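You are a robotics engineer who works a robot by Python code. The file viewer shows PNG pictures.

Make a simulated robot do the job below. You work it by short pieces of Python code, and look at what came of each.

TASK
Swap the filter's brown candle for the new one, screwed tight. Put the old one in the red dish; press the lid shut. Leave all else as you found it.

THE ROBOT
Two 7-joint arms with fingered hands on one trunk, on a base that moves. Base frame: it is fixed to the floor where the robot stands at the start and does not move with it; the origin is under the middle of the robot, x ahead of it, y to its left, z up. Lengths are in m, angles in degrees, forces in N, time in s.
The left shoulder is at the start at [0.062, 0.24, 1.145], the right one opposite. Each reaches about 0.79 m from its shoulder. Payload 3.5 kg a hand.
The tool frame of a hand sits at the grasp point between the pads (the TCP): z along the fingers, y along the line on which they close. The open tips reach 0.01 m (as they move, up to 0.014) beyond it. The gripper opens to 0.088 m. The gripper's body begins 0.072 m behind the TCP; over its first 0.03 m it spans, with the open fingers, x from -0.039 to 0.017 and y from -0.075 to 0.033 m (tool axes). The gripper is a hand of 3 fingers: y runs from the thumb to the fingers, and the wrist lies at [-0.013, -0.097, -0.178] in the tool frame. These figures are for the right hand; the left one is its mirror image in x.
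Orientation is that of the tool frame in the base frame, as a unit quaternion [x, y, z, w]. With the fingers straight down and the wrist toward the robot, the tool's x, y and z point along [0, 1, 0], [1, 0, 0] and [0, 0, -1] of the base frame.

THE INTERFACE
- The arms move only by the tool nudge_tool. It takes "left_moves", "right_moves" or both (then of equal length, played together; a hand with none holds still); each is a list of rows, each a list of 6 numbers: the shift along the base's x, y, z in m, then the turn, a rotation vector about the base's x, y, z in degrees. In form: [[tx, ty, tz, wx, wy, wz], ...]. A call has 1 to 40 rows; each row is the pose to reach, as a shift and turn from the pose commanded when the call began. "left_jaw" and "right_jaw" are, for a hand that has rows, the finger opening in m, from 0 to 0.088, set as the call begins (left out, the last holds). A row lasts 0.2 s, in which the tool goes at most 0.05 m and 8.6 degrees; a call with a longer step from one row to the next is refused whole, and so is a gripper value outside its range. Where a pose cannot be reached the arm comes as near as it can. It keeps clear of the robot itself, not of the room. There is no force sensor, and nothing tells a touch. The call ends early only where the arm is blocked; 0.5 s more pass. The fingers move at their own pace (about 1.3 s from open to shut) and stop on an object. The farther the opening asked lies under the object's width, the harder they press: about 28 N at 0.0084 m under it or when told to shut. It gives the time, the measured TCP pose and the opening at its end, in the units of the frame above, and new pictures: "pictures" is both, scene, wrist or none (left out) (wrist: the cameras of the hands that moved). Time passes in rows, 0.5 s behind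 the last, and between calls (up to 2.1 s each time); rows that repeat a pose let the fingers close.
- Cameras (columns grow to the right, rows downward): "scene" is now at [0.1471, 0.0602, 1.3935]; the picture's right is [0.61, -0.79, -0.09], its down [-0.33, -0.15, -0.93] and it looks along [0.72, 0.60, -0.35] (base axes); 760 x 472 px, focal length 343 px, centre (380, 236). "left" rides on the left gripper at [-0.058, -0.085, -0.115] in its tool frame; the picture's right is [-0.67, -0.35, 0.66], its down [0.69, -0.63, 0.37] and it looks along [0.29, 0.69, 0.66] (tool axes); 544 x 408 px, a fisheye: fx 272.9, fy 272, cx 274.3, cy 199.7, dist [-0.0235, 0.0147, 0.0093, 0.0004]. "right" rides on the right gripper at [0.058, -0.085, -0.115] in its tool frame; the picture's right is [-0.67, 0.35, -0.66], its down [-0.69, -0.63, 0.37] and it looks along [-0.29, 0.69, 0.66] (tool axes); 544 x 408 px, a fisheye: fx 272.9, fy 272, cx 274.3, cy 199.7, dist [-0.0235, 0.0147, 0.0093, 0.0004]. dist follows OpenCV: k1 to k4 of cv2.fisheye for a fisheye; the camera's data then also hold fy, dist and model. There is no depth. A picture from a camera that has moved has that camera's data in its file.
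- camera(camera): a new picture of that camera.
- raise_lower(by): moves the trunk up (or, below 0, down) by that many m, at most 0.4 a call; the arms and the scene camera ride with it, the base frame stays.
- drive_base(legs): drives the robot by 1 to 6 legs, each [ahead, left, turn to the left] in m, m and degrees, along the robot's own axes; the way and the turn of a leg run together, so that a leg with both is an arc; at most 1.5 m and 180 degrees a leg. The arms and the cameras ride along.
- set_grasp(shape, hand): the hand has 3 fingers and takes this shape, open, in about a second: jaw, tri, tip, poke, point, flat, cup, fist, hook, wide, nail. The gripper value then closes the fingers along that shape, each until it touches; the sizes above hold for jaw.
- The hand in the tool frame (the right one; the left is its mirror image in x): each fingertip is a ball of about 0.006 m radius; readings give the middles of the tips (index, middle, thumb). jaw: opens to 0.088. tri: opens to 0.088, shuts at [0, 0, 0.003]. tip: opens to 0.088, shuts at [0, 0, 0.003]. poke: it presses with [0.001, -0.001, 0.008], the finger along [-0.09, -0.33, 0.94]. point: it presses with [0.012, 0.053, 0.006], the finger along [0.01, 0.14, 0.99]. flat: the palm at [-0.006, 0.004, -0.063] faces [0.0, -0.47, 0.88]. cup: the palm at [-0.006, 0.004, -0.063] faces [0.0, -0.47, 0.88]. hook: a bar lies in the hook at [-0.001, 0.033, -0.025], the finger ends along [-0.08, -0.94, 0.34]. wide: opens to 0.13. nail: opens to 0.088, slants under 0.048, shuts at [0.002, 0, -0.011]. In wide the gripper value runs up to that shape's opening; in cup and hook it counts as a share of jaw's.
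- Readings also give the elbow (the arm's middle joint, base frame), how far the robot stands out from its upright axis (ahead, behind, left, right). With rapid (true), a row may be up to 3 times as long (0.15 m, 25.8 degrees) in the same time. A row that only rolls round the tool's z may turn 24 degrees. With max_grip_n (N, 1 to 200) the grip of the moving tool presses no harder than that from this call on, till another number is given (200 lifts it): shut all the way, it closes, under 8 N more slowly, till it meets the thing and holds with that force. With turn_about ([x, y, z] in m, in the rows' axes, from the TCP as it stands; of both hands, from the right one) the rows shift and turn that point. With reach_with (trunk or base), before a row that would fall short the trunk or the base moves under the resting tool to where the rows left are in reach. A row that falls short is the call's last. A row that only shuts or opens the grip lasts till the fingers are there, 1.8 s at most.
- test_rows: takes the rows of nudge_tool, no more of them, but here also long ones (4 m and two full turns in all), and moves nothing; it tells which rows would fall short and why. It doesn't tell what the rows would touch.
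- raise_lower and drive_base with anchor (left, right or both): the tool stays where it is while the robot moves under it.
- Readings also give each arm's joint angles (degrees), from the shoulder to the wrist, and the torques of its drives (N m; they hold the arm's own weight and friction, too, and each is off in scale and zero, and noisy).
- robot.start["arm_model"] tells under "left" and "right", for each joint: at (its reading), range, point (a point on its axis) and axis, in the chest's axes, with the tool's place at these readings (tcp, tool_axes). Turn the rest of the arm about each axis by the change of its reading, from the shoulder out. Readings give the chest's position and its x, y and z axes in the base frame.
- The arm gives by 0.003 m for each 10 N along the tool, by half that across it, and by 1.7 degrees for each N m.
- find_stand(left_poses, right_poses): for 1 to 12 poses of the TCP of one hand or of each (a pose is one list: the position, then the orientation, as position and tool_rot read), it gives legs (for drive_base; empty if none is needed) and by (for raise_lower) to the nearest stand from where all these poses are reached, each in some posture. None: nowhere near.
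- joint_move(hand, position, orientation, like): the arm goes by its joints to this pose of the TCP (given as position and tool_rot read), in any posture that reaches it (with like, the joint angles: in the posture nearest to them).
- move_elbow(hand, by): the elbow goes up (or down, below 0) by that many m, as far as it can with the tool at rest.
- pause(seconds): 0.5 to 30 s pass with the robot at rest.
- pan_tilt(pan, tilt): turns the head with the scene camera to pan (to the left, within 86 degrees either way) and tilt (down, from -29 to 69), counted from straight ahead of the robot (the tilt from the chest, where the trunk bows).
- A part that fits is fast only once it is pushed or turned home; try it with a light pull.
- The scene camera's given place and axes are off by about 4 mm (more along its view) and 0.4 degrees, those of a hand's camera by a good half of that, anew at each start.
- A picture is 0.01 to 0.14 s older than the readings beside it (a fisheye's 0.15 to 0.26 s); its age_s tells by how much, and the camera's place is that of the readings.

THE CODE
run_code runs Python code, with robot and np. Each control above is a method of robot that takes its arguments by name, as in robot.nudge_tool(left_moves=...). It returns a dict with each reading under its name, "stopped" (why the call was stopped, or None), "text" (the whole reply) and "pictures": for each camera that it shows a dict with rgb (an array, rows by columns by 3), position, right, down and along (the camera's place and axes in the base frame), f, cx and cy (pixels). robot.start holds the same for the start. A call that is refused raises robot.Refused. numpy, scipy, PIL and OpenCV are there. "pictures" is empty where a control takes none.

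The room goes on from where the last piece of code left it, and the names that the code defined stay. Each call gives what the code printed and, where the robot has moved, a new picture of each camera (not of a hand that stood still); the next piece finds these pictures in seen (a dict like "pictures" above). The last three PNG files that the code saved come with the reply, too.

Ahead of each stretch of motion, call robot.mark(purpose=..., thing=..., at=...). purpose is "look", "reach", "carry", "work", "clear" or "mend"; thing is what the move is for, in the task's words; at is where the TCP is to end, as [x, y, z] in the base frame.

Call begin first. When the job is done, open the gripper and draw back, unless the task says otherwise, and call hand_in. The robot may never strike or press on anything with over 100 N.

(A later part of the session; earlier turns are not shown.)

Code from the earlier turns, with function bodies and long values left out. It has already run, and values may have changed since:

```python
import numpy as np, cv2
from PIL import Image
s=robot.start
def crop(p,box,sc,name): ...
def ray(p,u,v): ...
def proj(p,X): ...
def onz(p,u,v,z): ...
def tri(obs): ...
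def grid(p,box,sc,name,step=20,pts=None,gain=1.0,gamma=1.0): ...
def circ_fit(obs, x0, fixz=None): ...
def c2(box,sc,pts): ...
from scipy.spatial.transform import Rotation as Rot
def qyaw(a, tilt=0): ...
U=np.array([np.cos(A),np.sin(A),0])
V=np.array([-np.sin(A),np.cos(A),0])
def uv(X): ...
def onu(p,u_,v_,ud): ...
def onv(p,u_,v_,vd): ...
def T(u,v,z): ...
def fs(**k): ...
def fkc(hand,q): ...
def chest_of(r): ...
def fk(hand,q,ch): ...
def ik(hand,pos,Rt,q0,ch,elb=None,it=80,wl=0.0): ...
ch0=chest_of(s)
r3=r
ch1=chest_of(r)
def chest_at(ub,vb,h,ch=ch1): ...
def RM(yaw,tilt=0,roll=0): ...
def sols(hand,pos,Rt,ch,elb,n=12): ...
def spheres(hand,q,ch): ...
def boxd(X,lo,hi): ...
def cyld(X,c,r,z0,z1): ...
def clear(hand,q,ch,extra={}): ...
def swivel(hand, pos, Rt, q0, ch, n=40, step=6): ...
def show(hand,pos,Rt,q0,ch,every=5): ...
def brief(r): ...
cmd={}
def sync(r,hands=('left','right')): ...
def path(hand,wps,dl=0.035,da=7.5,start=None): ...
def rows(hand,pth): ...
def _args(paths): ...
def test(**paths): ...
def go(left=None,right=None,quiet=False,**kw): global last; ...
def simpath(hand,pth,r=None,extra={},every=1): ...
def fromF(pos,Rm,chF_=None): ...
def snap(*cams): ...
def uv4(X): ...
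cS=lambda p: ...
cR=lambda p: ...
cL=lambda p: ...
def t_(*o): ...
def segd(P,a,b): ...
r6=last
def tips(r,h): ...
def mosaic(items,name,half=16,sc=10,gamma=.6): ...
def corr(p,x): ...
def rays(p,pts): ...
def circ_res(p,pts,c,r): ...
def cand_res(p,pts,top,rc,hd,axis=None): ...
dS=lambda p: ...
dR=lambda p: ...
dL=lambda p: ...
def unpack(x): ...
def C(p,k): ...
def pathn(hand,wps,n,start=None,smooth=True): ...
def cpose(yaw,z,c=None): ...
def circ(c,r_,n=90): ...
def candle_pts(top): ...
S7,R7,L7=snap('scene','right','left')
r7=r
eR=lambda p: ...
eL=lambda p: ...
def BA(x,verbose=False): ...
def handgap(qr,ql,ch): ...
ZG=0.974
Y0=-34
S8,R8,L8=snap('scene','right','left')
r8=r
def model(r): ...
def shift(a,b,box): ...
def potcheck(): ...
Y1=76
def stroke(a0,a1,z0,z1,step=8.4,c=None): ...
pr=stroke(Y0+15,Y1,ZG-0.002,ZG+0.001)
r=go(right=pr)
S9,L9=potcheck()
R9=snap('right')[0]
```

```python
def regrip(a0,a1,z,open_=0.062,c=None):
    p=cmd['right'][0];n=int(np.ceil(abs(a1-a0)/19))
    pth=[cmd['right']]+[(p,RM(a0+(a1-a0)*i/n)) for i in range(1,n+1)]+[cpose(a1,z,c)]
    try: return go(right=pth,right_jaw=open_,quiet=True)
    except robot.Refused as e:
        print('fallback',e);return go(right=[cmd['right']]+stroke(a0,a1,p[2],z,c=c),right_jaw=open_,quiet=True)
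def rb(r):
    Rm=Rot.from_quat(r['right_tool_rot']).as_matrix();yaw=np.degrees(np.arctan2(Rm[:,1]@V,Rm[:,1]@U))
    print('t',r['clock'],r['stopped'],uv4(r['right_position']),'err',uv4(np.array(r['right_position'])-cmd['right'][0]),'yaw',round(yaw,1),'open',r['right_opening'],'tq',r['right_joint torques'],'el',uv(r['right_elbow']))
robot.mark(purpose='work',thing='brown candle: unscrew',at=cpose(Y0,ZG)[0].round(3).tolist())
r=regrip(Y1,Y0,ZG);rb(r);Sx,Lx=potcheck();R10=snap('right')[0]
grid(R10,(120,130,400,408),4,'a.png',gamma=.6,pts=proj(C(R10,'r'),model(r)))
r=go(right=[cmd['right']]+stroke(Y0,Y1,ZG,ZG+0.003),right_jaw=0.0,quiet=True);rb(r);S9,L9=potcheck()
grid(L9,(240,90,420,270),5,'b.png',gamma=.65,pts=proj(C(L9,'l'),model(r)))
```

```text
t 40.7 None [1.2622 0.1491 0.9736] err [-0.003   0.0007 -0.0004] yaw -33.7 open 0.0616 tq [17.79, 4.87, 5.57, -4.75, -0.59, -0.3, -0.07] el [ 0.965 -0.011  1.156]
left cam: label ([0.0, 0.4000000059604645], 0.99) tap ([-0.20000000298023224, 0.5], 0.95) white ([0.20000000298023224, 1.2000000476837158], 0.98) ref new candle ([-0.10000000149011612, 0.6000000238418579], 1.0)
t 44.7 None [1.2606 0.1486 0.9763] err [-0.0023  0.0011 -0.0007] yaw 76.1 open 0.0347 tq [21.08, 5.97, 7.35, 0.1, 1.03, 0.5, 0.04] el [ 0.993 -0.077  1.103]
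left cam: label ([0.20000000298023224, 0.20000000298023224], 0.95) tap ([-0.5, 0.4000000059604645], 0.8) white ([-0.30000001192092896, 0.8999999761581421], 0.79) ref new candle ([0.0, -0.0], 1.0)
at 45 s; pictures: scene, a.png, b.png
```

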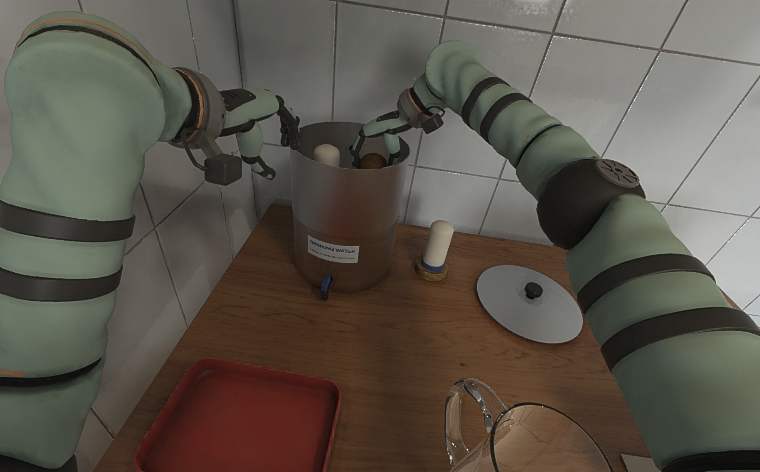

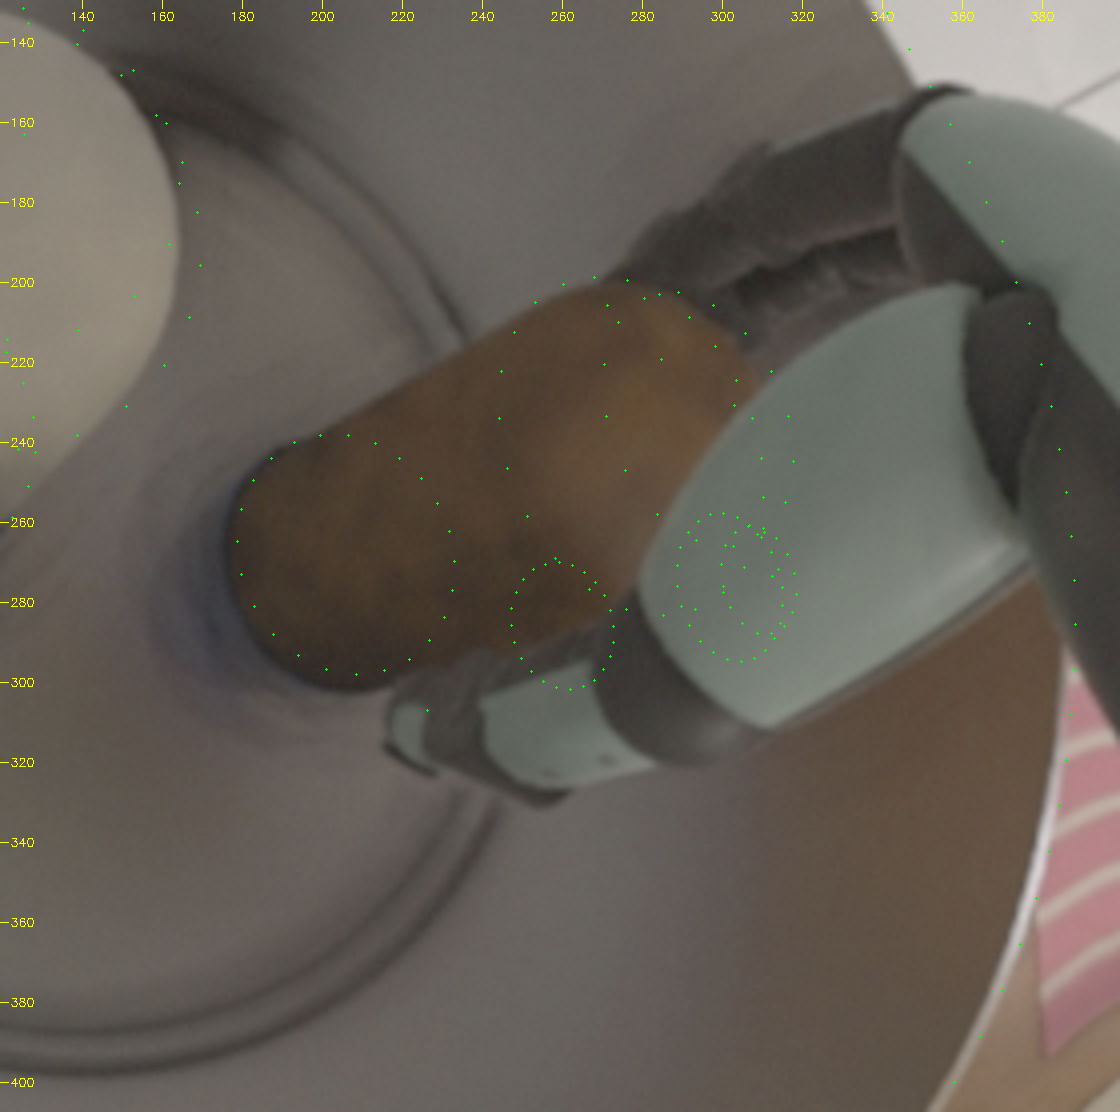

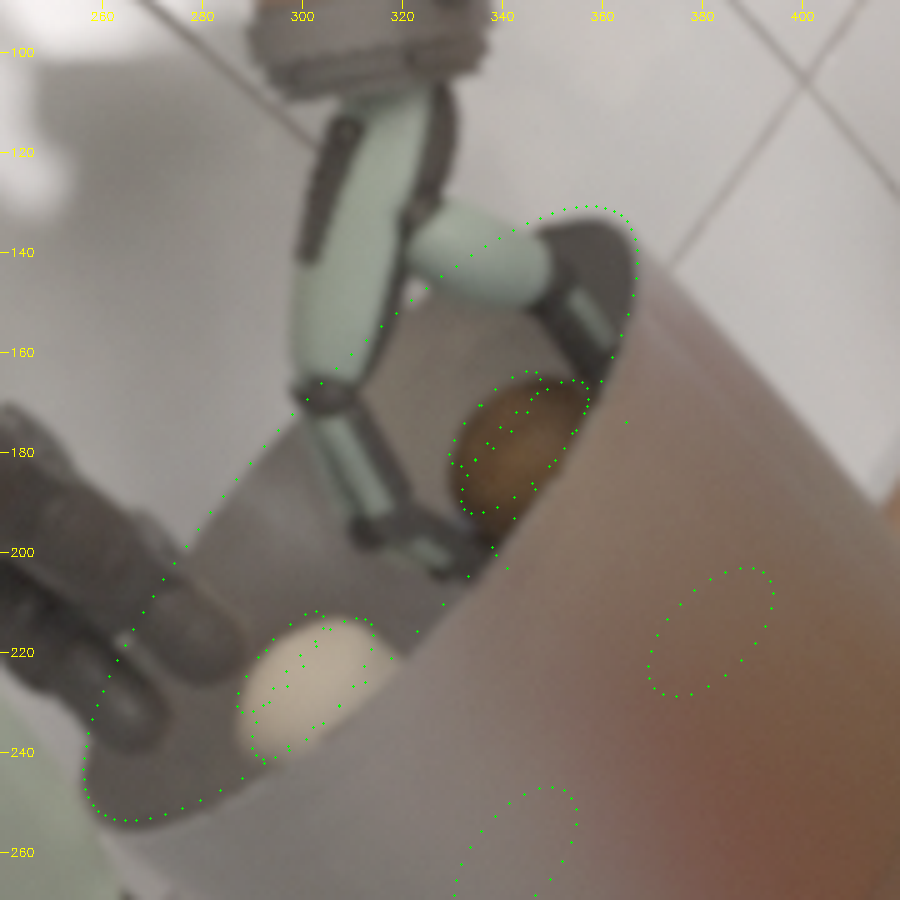

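```python
def enh(p,box,sc=5):
    a=p['rgb'][box[1]:box[3],box[0]:box[2]].astype(np.float32)
    gch=cv2.GaussianBlur(a[...,0],(0,0),1.2);d=gch/cv2.GaussianBlur(a[...,0],(0,0),9)
    return cv2.resize(np.clip((d-1)*900+128,0,255).astype(np.uint8),None,fx=sc,fy=sc,interpolation=cv2.INTER_CUBIC)
Image.fromarray(np.hstack([enh(R8,(170,190,320,310),4),enh(R10,(170,190,320,310),4)])).save('a.png')
def edge(p,a,b,n=60):
    im=cv2.GaussianBlur(p['rgb'].astype(np.float32),(0,0),.8);a=np.array(a,float);b=np.array(b,float)
    d=(b-a)/np.linalg.norm(b-a);nn=np.array([-d[1],d[0]]);t=np.linspace(0,1,n);pr_=0
    for w in (-2,-1,0,1,2):
        P=a+t[:,None]*(b-a)+w*nn;pr_=pr_+cv2.remap(im,P[:,0].astype(np.float32)[None],P[:,1].astype(np.float32)[None],cv2.INTER_LINEAR)[0]
    gr=np.linalg.norm(np.gradient(pr_,axis=0),axis=1);i=np.argmax(gr);lo,hi=max(i-8,0),min(i+9,n);w=gr[lo:hi]**3
    return float((t[lo:hi]*w).sum()/w.sum()*np.linalg.norm(b-a))
for n,p in (('L7',L7),('L9',L9)): print(n,'brown',edge(p,(332,166),(341,175)),'white',edge(p,(291,213),(300,222)))
```

```text
L7 brown 5.734032471214201 white 6.324389806967884
L9 brown 5.669204075402872 white 6.8538052929019075
at 45 s; pictures: a.png
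```

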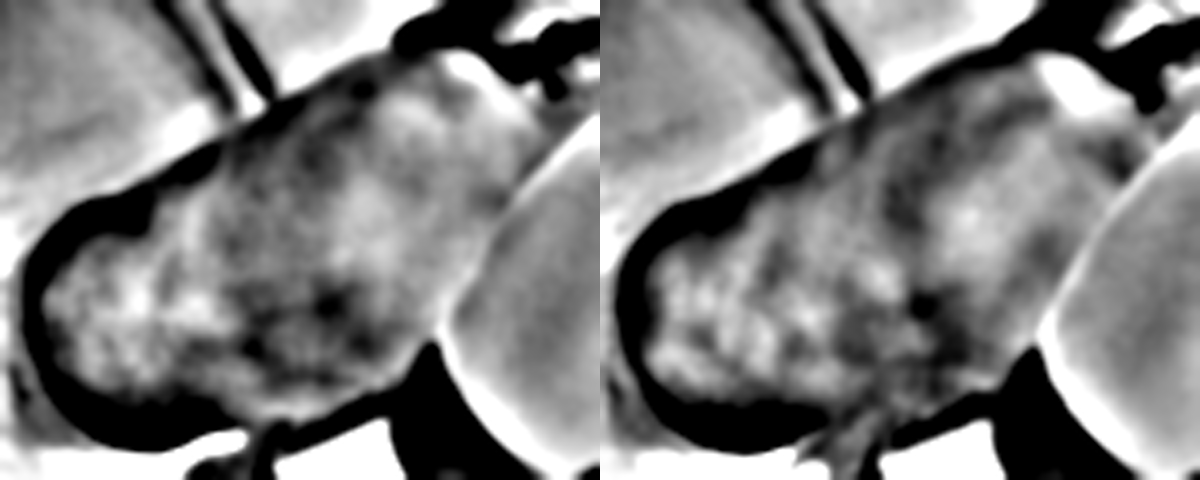

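```python
def rise(Lx): 
    b=edge(Lx,(330,164),(341,175));w=edge(Lx,(289,211),(300,222));print('brown rise px',round((w-b)-0.59,2))
r=regrip(Y1,Y0,ZG);rb(r)
r=go(right=[cmd['right']]+stroke(Y0,Y1,ZG,ZG+0.004),right_jaw=0.0,quiet=True);rb(r);S9,L9=potcheck();rise(L9)
grid(L9,(240,90,420,270),5,'b.png',gamma=.65,pts=proj(C(L9,'l'),model(r)))
```

```text
t 47.6 None [1.263  0.1472 0.9741] err [-0.0021 -0.0012  0.0001] yaw -34.0 open 0.0625 tq [18.04, 4.88, 5.46, -4.05, -0.54, -0.3, -0.04] el [ 0.965 -0.012  1.153]
t 52.0 None [1.2648 0.1474 0.9776] err [ 0.002  -0.0001 -0.0004] yaw 76.4 open 0.0332 tq [23.03, 5.43, 7.8, 0.74, 1.42, 0.47, 0.11] el [ 0.993 -0.073  1.1  ]
left cam: label ([0.30000001192092896, 0.20000000298023224], 0.95) tap ([-0.30000001192092896, 0.10000000149011612], 0.82) white ([-0.6000000238418579, 0.10000000149011612], 0.79) ref new candle ([0.30000001192092896, -0.4000000059604645], 1.0)
brown rise px 0.87
at 52 s; pictures: scene, b.png
```

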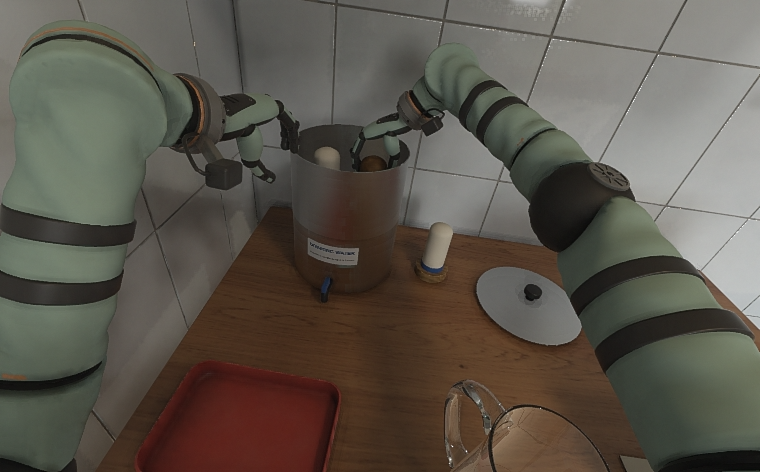

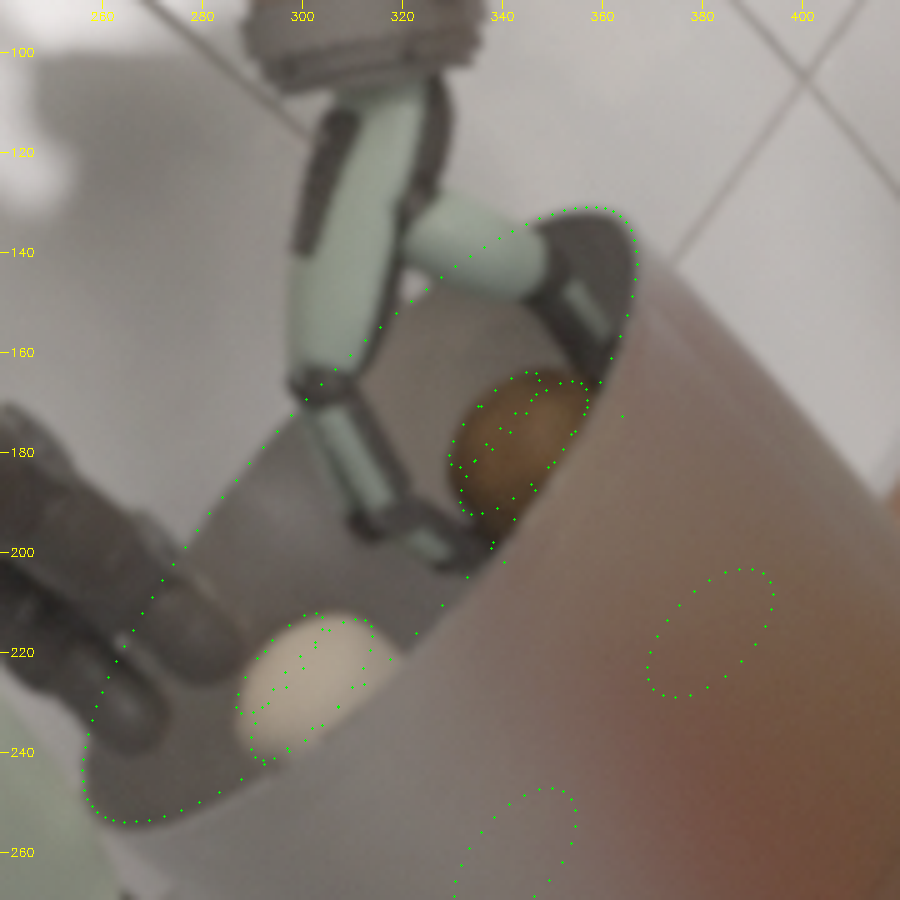

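```python
r=regrip(Y1,Y0,ZG);rb(r)
r=go(right=[cmd['right']]+stroke(Y0,Y1,ZG,ZG+0.004),right_jaw=0.0,quiet=True);rb(r);S9,L9=potcheck();rise(L9)
grid(L9,(240,90,420,270),5,'b.png',gamma=.65,pts=proj(C(L9,'l'),model(r)))
```

```text
t 55.1 None [1.2623 0.1495 0.9743] err [-0.0028  0.0011  0.0003] yaw -33.9 open 0.0626 tq [17.19, 4.66, 5.36, -4.29, -0.65, -0.27, -0.06] el [ 0.969 -0.011  1.152]
t 59.9 None [1.2627 0.148  0.9754] err [-0.0001  0.0004 -0.0026] yaw 76.3 open 0.0338 tq [21.74, 7.67, 7.78, 0.04, 0.84, 0.59, 0.0] el [ 0.992 -0.075  1.103]
left cam: label ([0.20000000298023224, 0.30000001192092896], 0.95) tap ([-0.5, 0.4000000059604645], 0.8) white ([-0.10000000149011612, 0.4000000059604645], 0.78) ref new candle ([-0.10000000149011612, 0.10000000149011612], 1.0)
brown rise px 1.48
at 60 s; pictures: scene, b.png
```

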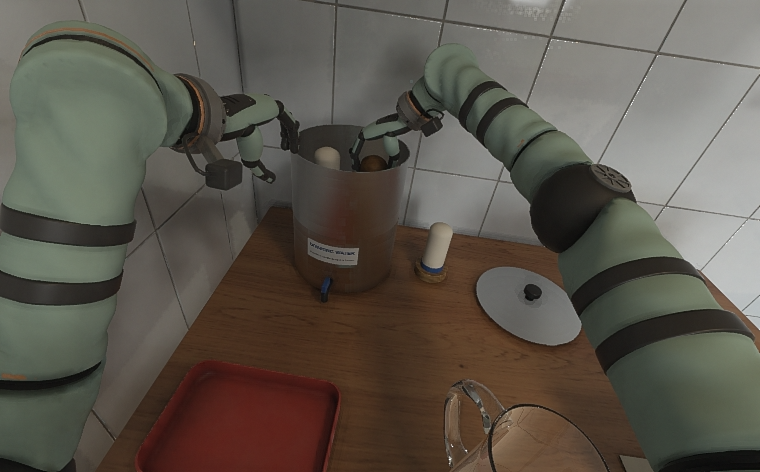

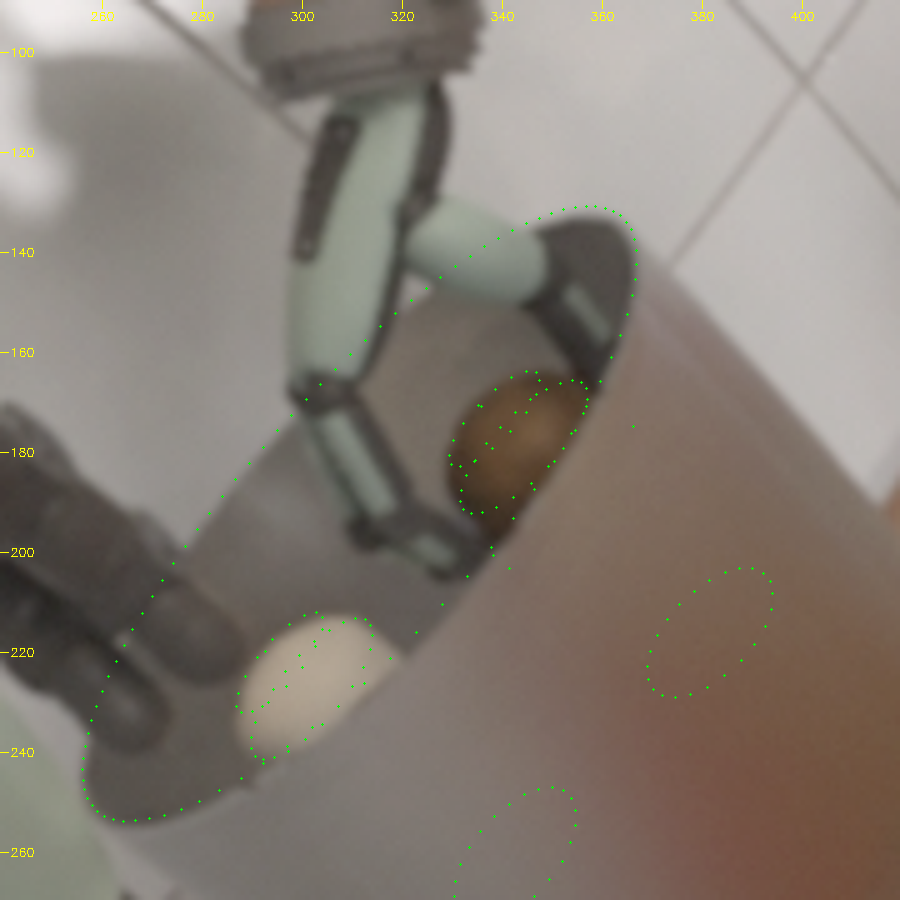

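```python
r=regrip(Y1,Y0,ZG);rb(r)
r=go(right=[cmd['right']]+stroke(Y0,Y1,ZG,ZG+0.004),right_jaw=0.0,quiet=True);rb(r);S9,L9=potcheck();rise(L9)
grid(L9,(240,90,420,270),5,'b.png',gamma=.65,pts=proj(C(L9,'l'),model(r)))
```

```text
t 62.8 None [1.2635 0.1471 0.9752] err [-0.0016 -0.0013  0.0012] yaw -33.8 open 0.0641 tq [17.72, 5.0, 5.69, -4.35, -0.73, -0.27, -0.07] el [ 0.968 -0.01   1.152]
t 67.1 None [1.2641 0.1474 0.9759] err [ 0.0013 -0.0001 -0.0021] yaw 76.0 open 0.034 tq [21.55, 5.0, 7.98, 0.91, 1.44, 0.27, 0.05] el [ 0.991 -0.077  1.1  ]
left cam: label ([0.4000000059604645, 0.20000000298023224], 0.95) tap ([-0.20000000298023224, 0.20000000298023224], 0.83) white ([-0.5, 0.0], 0.79) ref new candle ([0.30000001192092896, -0.4000000059604645], 1.0)
brown rise px 1.35
at 67 s; pictures: scene, b.png
```

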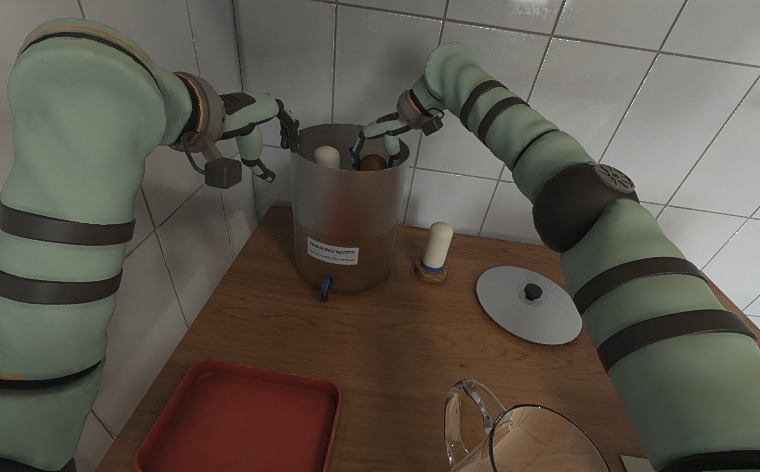

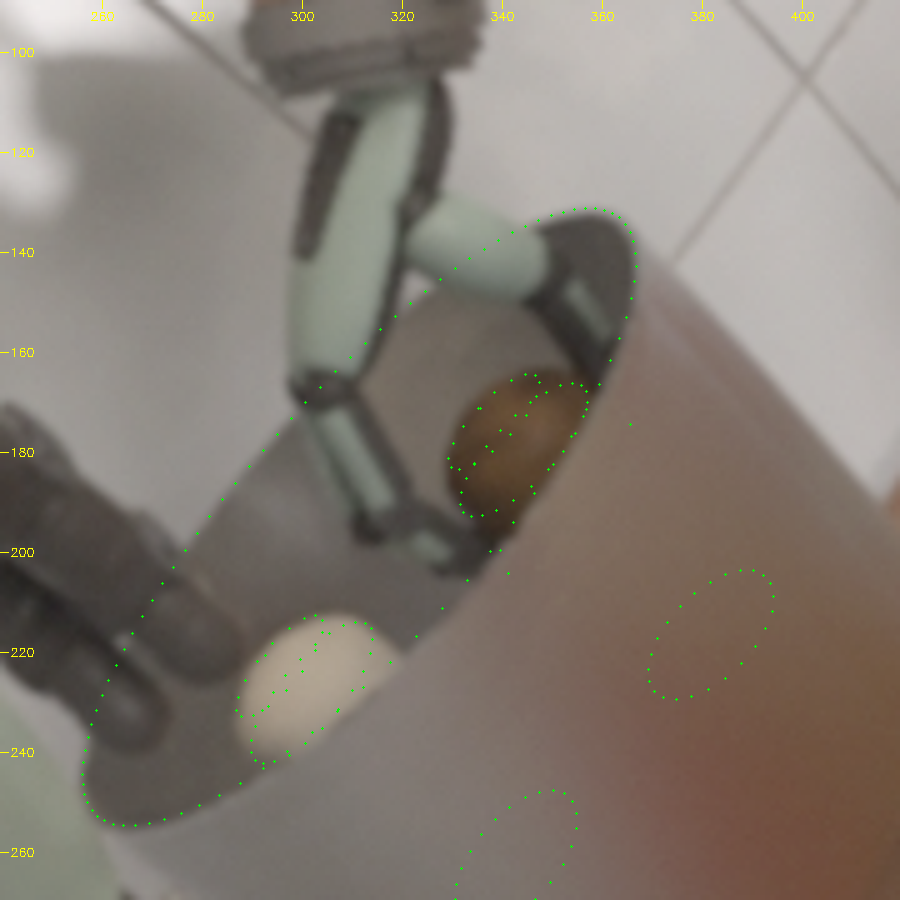

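```python
r=go(right=[cpose(Y1,ZG+0.007),cpose(Y1,ZG+0.010)],quiet=True);rb(r);S9,L9=potcheck();print(r['right_fingertips'])
b=edge(L9,(326,160),(341,175));w=edge(L9,(285,207),(300,222));print(b,w,w-b-.59)
grid(L9,(240,90,480,350),4,'b.png',gamma=.65,pts=proj(C(L9,'l'),model(r)))
```

```text
t 68.0 None [1.2635 0.148  0.9806] err [ 0.0007  0.0004 -0.0034] yaw 76.1 open 0.0341 tq [24.61, 8.7, 8.67, -0.59, 1.12, 0.58, 0.1] el [ 0.991 -0.073  1.103]
left cam: label ([0.4000000059604645, 0.10000000149011612], 0.95) tap ([-0.10000000149011612, 0.0], 0.82) white ([-2.0, 0.4000000059604645], 0.79) ref new candle ([-0.0, -0.5], 1.0)
[[0.0062, 0.0273, 0.0038], [-0.0094, 0.0247, 0.0039], [0.0002, -0.026, 0.0024]]
10.087944271133038 14.108975960351694 3.4310316892186563
at 68 s; pictures: scene, right, b.png
```

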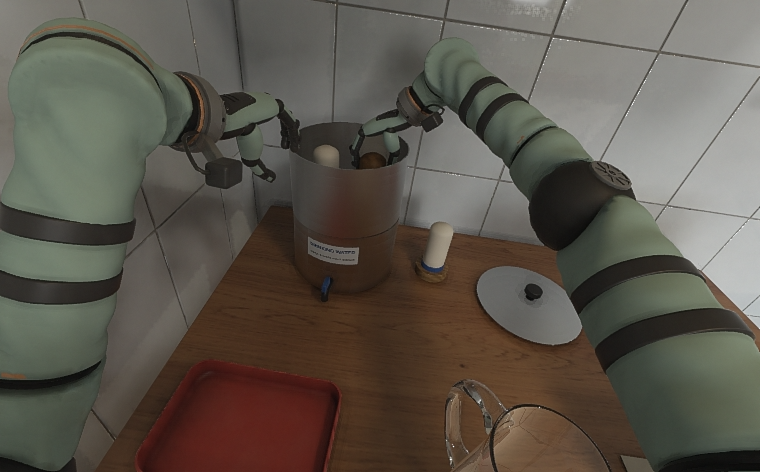

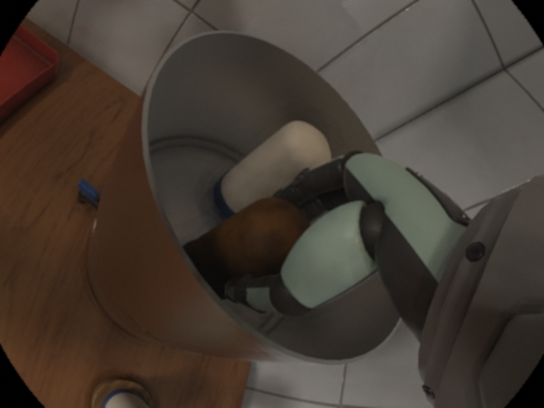

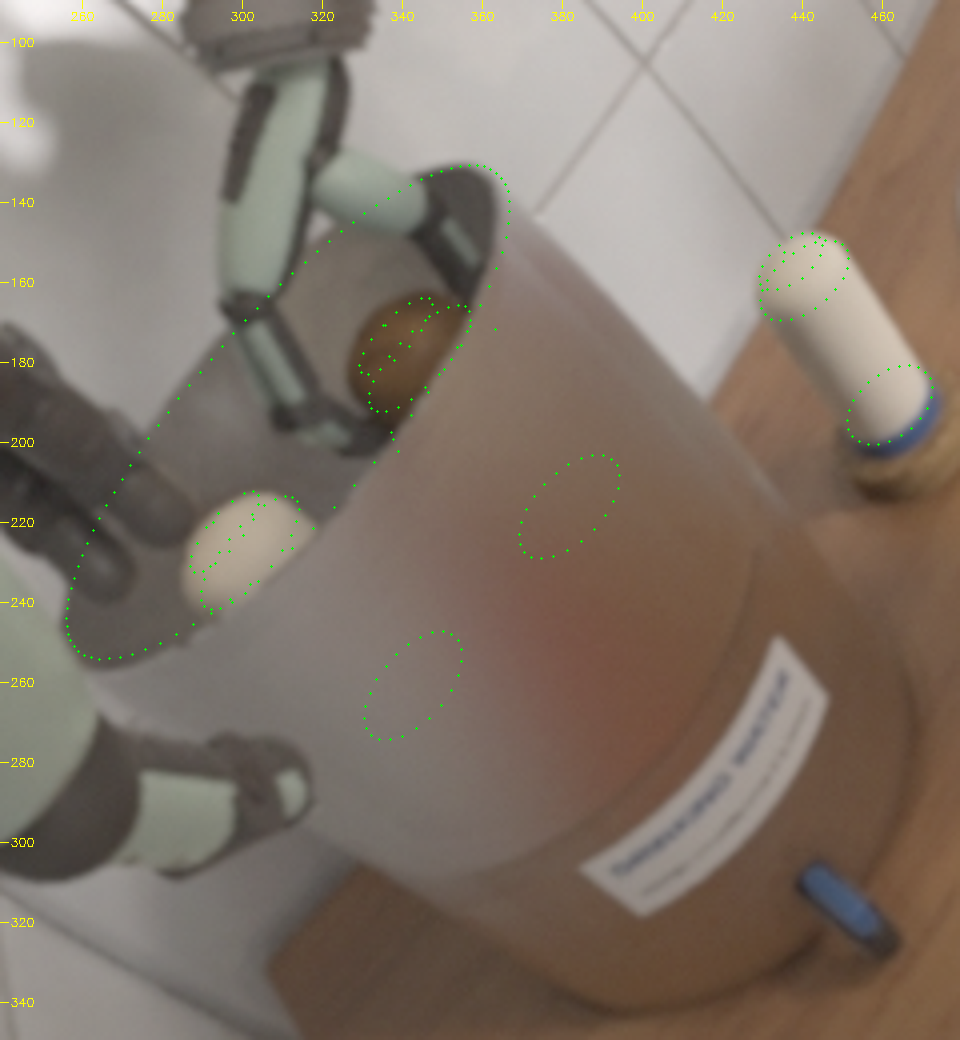

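```python
rpull=r
r=go(right=[cpose(Y1,ZG+0.005),cpose(Y1,ZG+0.001)],quiet=True);rb(r);potcheck()
FREE=[(s['right_joint angles'],s['right_joint torques'],ch0),(r3['right_joint angles'],r3['right_joint torques'],ch1),(r6['right_joint angles'],r6['right_joint torques'],chest_of(r6)),(r7['right_joint angles'],r7['right_joint torques'],chest_of(r7)),(r8['right_joint angles'],r8['right_joint torques'],chest_of(r8)),
 ([138.2,76.1,-101.8,75.0,123.4,-84.9,56.3],[13.2,-0.1,7.95,-3.25,-0.37,-0.06,-0.03],ch1),(r8['right_joint angles'],[17.7,4.85,5.52,-4.36,-0.63,-0.285,-0.06],chest_of(r8))]
def Greg(q,ch):
    p,Rm,pts,axs=fk('right',q,ch);wr=p+Rm@np.array([-0.013,-0.097,-0.178]);zz=np.array([0,0,9.81]);cols=[]
    def pm(X,n):
        t=np.array([axs[i]@np.cross(X-pts[i],zz) for i in range(7)]);t[n:]=0;return t
    cols=[pm(pts[3],3),pm(wr,4),pm(wr+(p-wr)*.5,7),pm(wr+Rm[:,0]*.1,7)-pm(wr,7),pm(wr+Rm[:,1]*.1,7)-pm(wr,7)]
    return np.array(cols).T
Wt=1/np.array([.4,.4,.3,.3,.08,.08,.04])
Am=np.vstack([Greg(q,ch)*Wt[:,None] for q,t,ch in FREE]);bm=np.concatenate([np.array(t)*Wt for q,t,ch in FREE])
GP=np.linalg.lstsq(Am,bm,rcond=None)[0];print(GP.round(2));print(((bm-Am@GP).reshape(-1,7)/Wt).round(2))
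def wrench(r):
    q=r['right_joint angles'];ch=chest_of(r);p,Rm,pts,axs=fk('right',q,ch)
    dt=np.array(r['right_joint torques'])-Greg(q,ch)@GP
    Jt=np.hstack([np.cross(axs,p-pts),axs])*Wt[:,None]
    reg=np.diag([1/30]*3+[1/.5,1/.5,1/2])
    w=np.linalg.lstsq(np.vstack([Jt,reg]),np.r_[dt*Wt,np.zeros(6)],rcond=None)[0]
    print('  hand exerts F(u,v,z)',uv(w[:3]).round(1),'M',uv(w[3:]).round(2),'dt',dt.round(2));return w
wrench(rpull);wrench(r)
```

```text
t 68.8 None [1.2632 0.1462 0.9753] err [ 0.0003 -0.0013  0.0003] yaw 75.9 open 0.034 tq [18.13, 3.33, 6.95, 0.99, 1.2, 0.09, 0.14] el [ 0.994 -0.078  1.101]
left cam: label ([-0.30000001192092896, 0.5], 0.95) tap ([-0.6000000238418579, 0.800000011920929], 0.8) white ([-0.800000011920929, 0.5], 0.8) ref new candle ([-0.20000000298023224, 0.20000000298023224], 1.0)
[ 1.28  2.63  0.09 -0.12  0.5 ]
[[ 0.75 -0.12  0.54  0.52 -0.04 -0.19  0.03]
 [ 0.66 -0.13  0.47 -0.02 -0.05 -0.18  0.01]
 [-1.03 -0.22 -0.01  0.11 -0.04 -0.15 -0.06]
 [-1.01  0.46  0.24  0.52  0.01 -0.18  0.09]
 [ 0.19  0.79  1.63  0.66 -0.17  0.05  0.  ]
 [-0.6  -0.1   0.55  0.16 -0.01 -0.22  0.04]
 [-0.68  0.72  1.84  0.91 -0.09  0.02  0.01]]
  hand exerts F(u,v,z) [-1.8 -5.  13.4] M [0.16 0.47 0.24] dt [ 6.51  3.58  3.85 -1.1   0.84  0.15  0.17]
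  hand exerts F(u,v,z) [-3.9  0.2  1.2] M [0.11 0.5  0.28] dt [ 0.07 -1.89  1.93  0.5   0.92 -0.34  0.21]
at 69 s; pictures: scene, right
```

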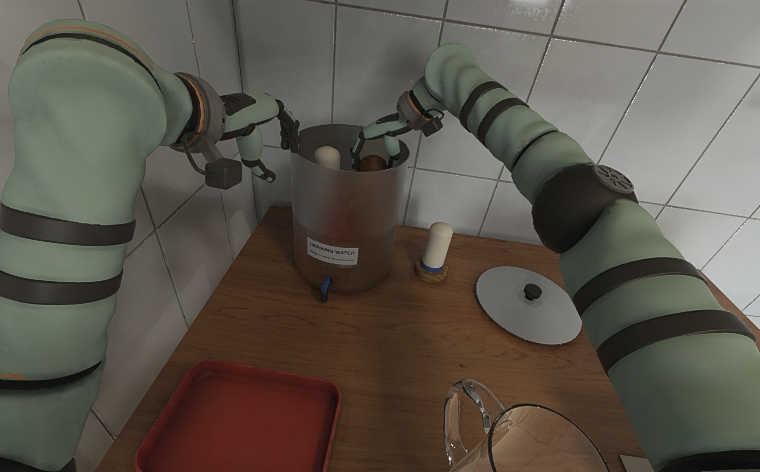

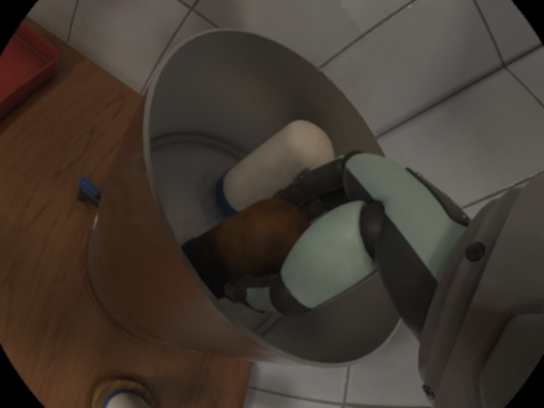

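```python
def rise(Lx):
    b=edge(Lx,(324,158),(341,175));w=edge(Lx,(283,205),(300,222));print('brown rise px',round((w-b)-0.59,2))
def unscrew():
    global S9,L9,Rop
    r=regrip(Y1,Y0,ZG+0.001);rb(r);Rop=snap('right')[0]
    r=go(right=[cmd['right']]+stroke(Y0,Y1,ZG+0.001,ZG+0.005),right_jaw=0.0,quiet=True);rb(r);wrench(r);S9,L9=potcheck();rise(L9)
    grid(L9,(240,90,480,350),4,'b.png',gamma=.65,pts=proj(C(L9,'l'),model(r)));return r
r=unscrew()
for n,p in (('R8',R8),('R10',R10),('now',Rop)): print(n,'brown top',round(edge(p,(305,200),(290,222)),2),'brown foot',round(edge(p,(168,275),(186,270)),2),'white top',round(edge(p,(176,185),(156,190)),2))
```

```text
t 71.7 None [1.2626 0.1489 0.9749] err [-0.0025  0.0005 -0.0001] yaw -34.2 open 0.0637 tq [17.51, 4.51, 5.56, -3.45, -0.65, -0.2, -0.04] el [ 0.967 -0.013  1.143]
t 76.4 None [1.2618 0.1478 0.9773] err [-0.001   0.0003 -0.0017] yaw 76.1 open 0.0326 tq [23.27, 7.82, 7.97, 0.62, 1.01, 0.62, 0.07] el [ 0.995 -0.072  1.1  ]
  hand exerts F(u,v,z) [-2.6 -3.4 10.4] M [0.11 0.15 0.08] dt [ 5.17  2.59  3.2  -0.22  0.72  0.19  0.14]
left cam: label ([0.4000000059604645, 0.4000000059604645], 0.94) tap ([-0.30000001192092896, 0.5], 0.81) white ([0.20000000298023224, -1.2999999523162842], 0.78) ref new candle ([0.20000000298023224, -0.30000001192092896], 1.0)
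brown rise px 2.13
R8 brown top 12.2 brown foot 9.06 white top 10.77
R10 brown top 12.58 brown foot 7.85 white top 12.62
now brown top 14.3 brown foot 8.69 white top 11.53
at 76 s; pictures: scene, b.png
```

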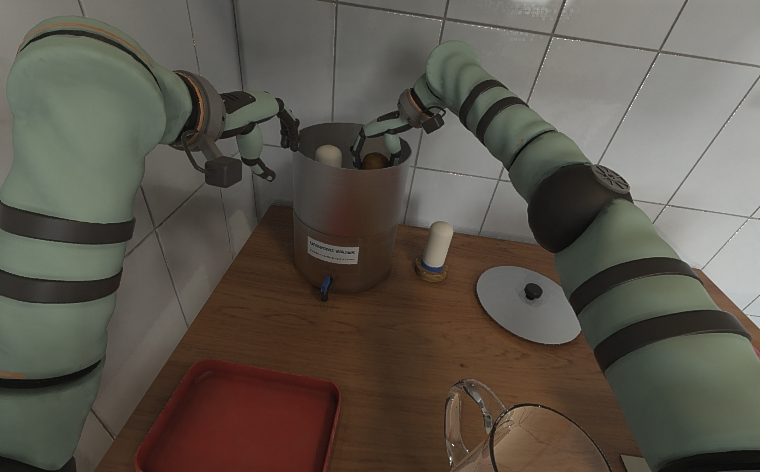

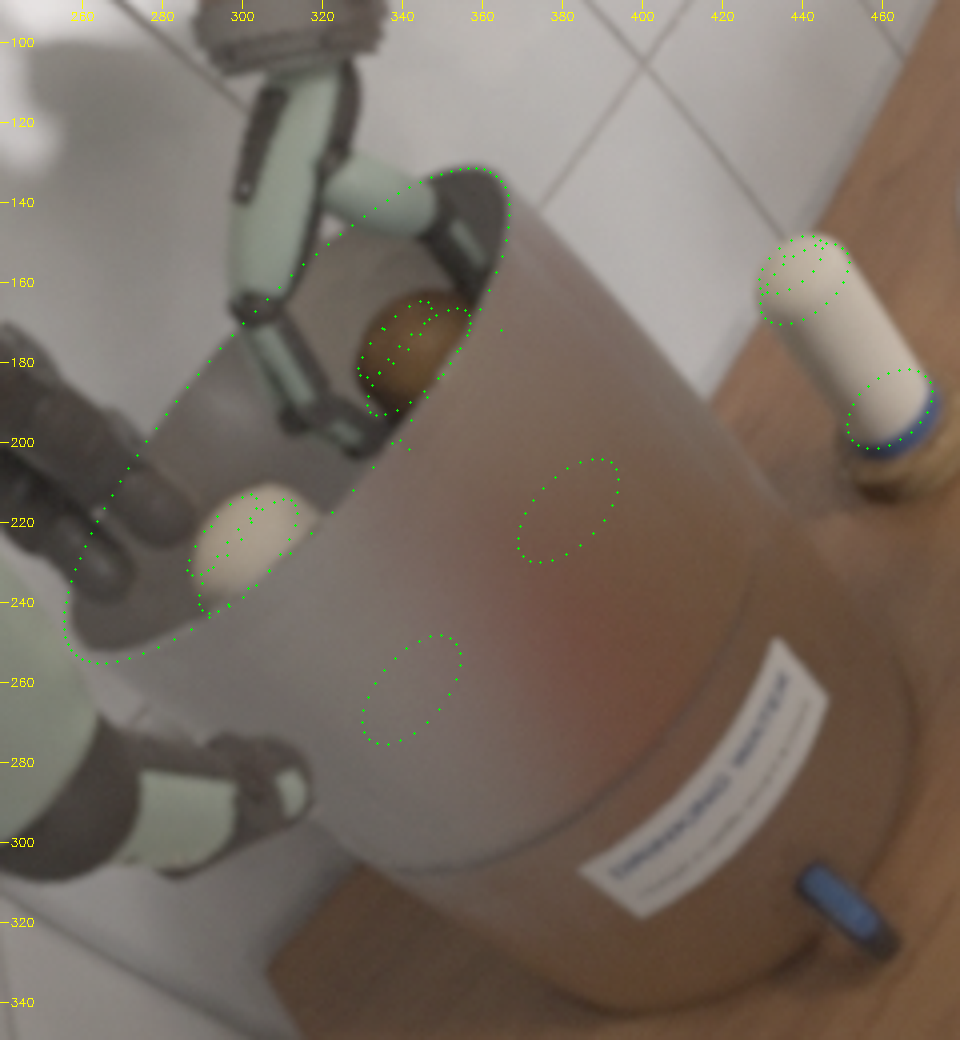

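```python
def tile(ps,box,sc,name,gamma=.55,cols=3):
    ims=[cv2.resize(((p['rgb'][box[1]:box[3],box[0]:box[2]]/255.)**gamma*255).astype(np.uint8),None,fx=sc,fy=sc,interpolation=cv2.INTER_CUBIC) for p in ps]
    while len(ims)%cols: ims.append(ims[0]*0)
    Image.fromarray(np.vstack([np.hstack(ims[i:i+cols]) for i in range(0,len(ims),cols)])).save(name)
tile([R8,R10,Rop],(40,120,330,330),2.6,'a.png',cols=2)
Image.fromarray(np.hstack([enh(p,(160,190,320,320),3) for p in (R8,R10,Rop)])).save('b.png')
Sx,Rx=snap('scene','right')
grid(Sx,(280,110,420,310),5,'c.png',gamma=.7,step=0)
```

```text
at 76 s; pictures: a.png, b.png, c.png
```

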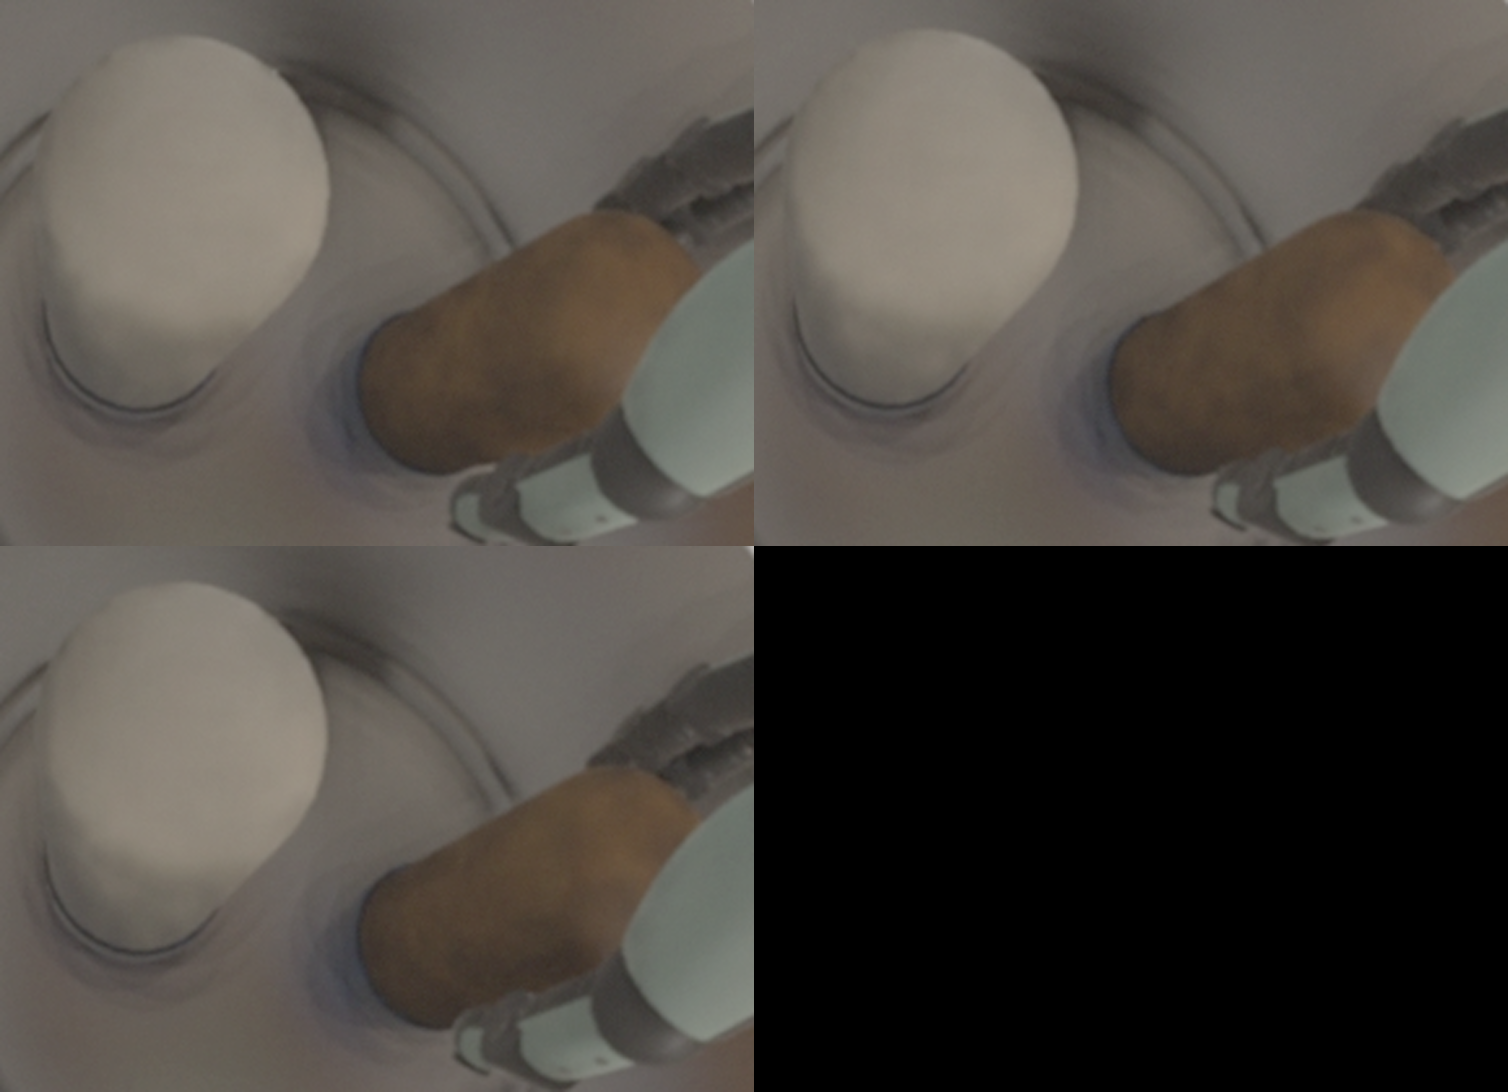

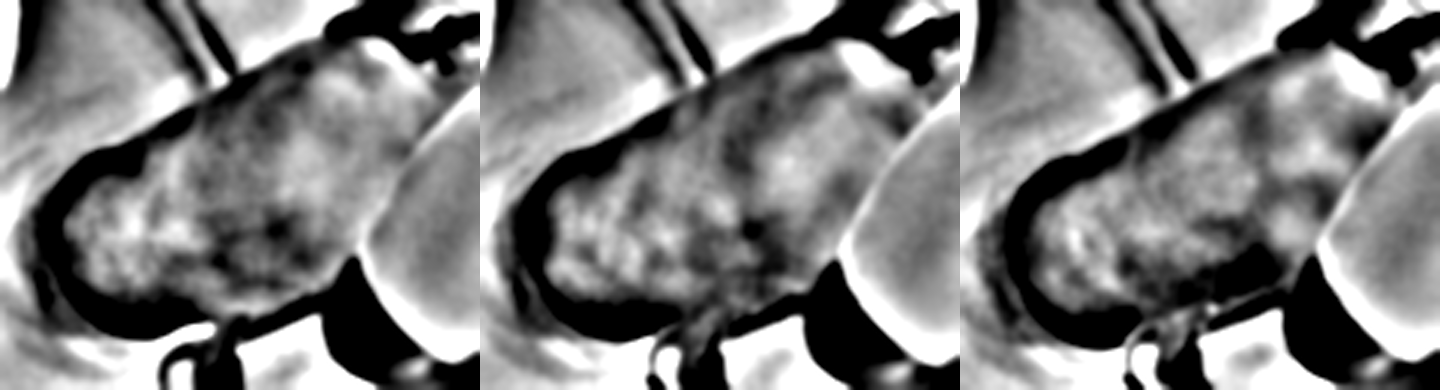

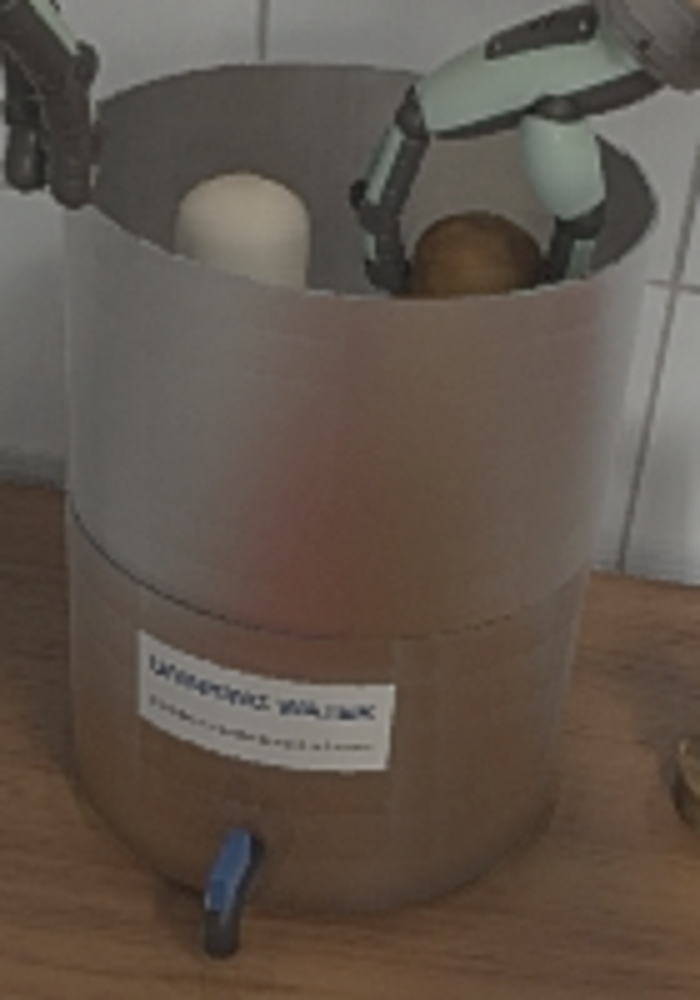

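```python
r=go(right=[cpose(Y1,ZG+0.002)],quiet=True)
r=regrip(Y1,Y0,ZG);rb(r)
Su,Ru,Lu=snap('scene','right','left')
def heights(Sx,Lx,Rx):
    print('scene brown',round(edge(Sx,(374.5,147),(373.5,160)),2),'white',round(edge(Sx,(328,138),(327,151)),2),'rim',round(edge(Sx,(345,163),(345,175)),2),
      '| left brown',round(edge(Lx,(346,156),(349,171)),2),'white',round(edge(Lx,(303,203),(306,219)),2))
heights(S8,L8,R8);heights(Su,Lu,Ru)
tile([R8,Ru],(40,120,330,330),2.6,'a.png',cols=2)
tile([S8,Su],(290,115,420,185),6,'b.png',cols=2)
tile([L8,Lu],(275,130,375,250),7,'c.png',cols=2)
```

```text
t 79.9 None [1.2638 0.1473 0.9759] err [-0.0013 -0.0011  0.0019] yaw -34.2 open 0.0622 tq [17.66, 4.37, 5.54, -3.89, -0.7, -0.3, -0.09] el [ 0.97  -0.015  1.146]
scene brown 6.53 white 6.36 rim 4.34 | left brown 8.55 white 10.0
scene brown 3.54 white 4.47 rim 2.65 | left brown 6.18 white 9.28
at 80 s; pictures: scene, right, a.png, b.png, c.png
```

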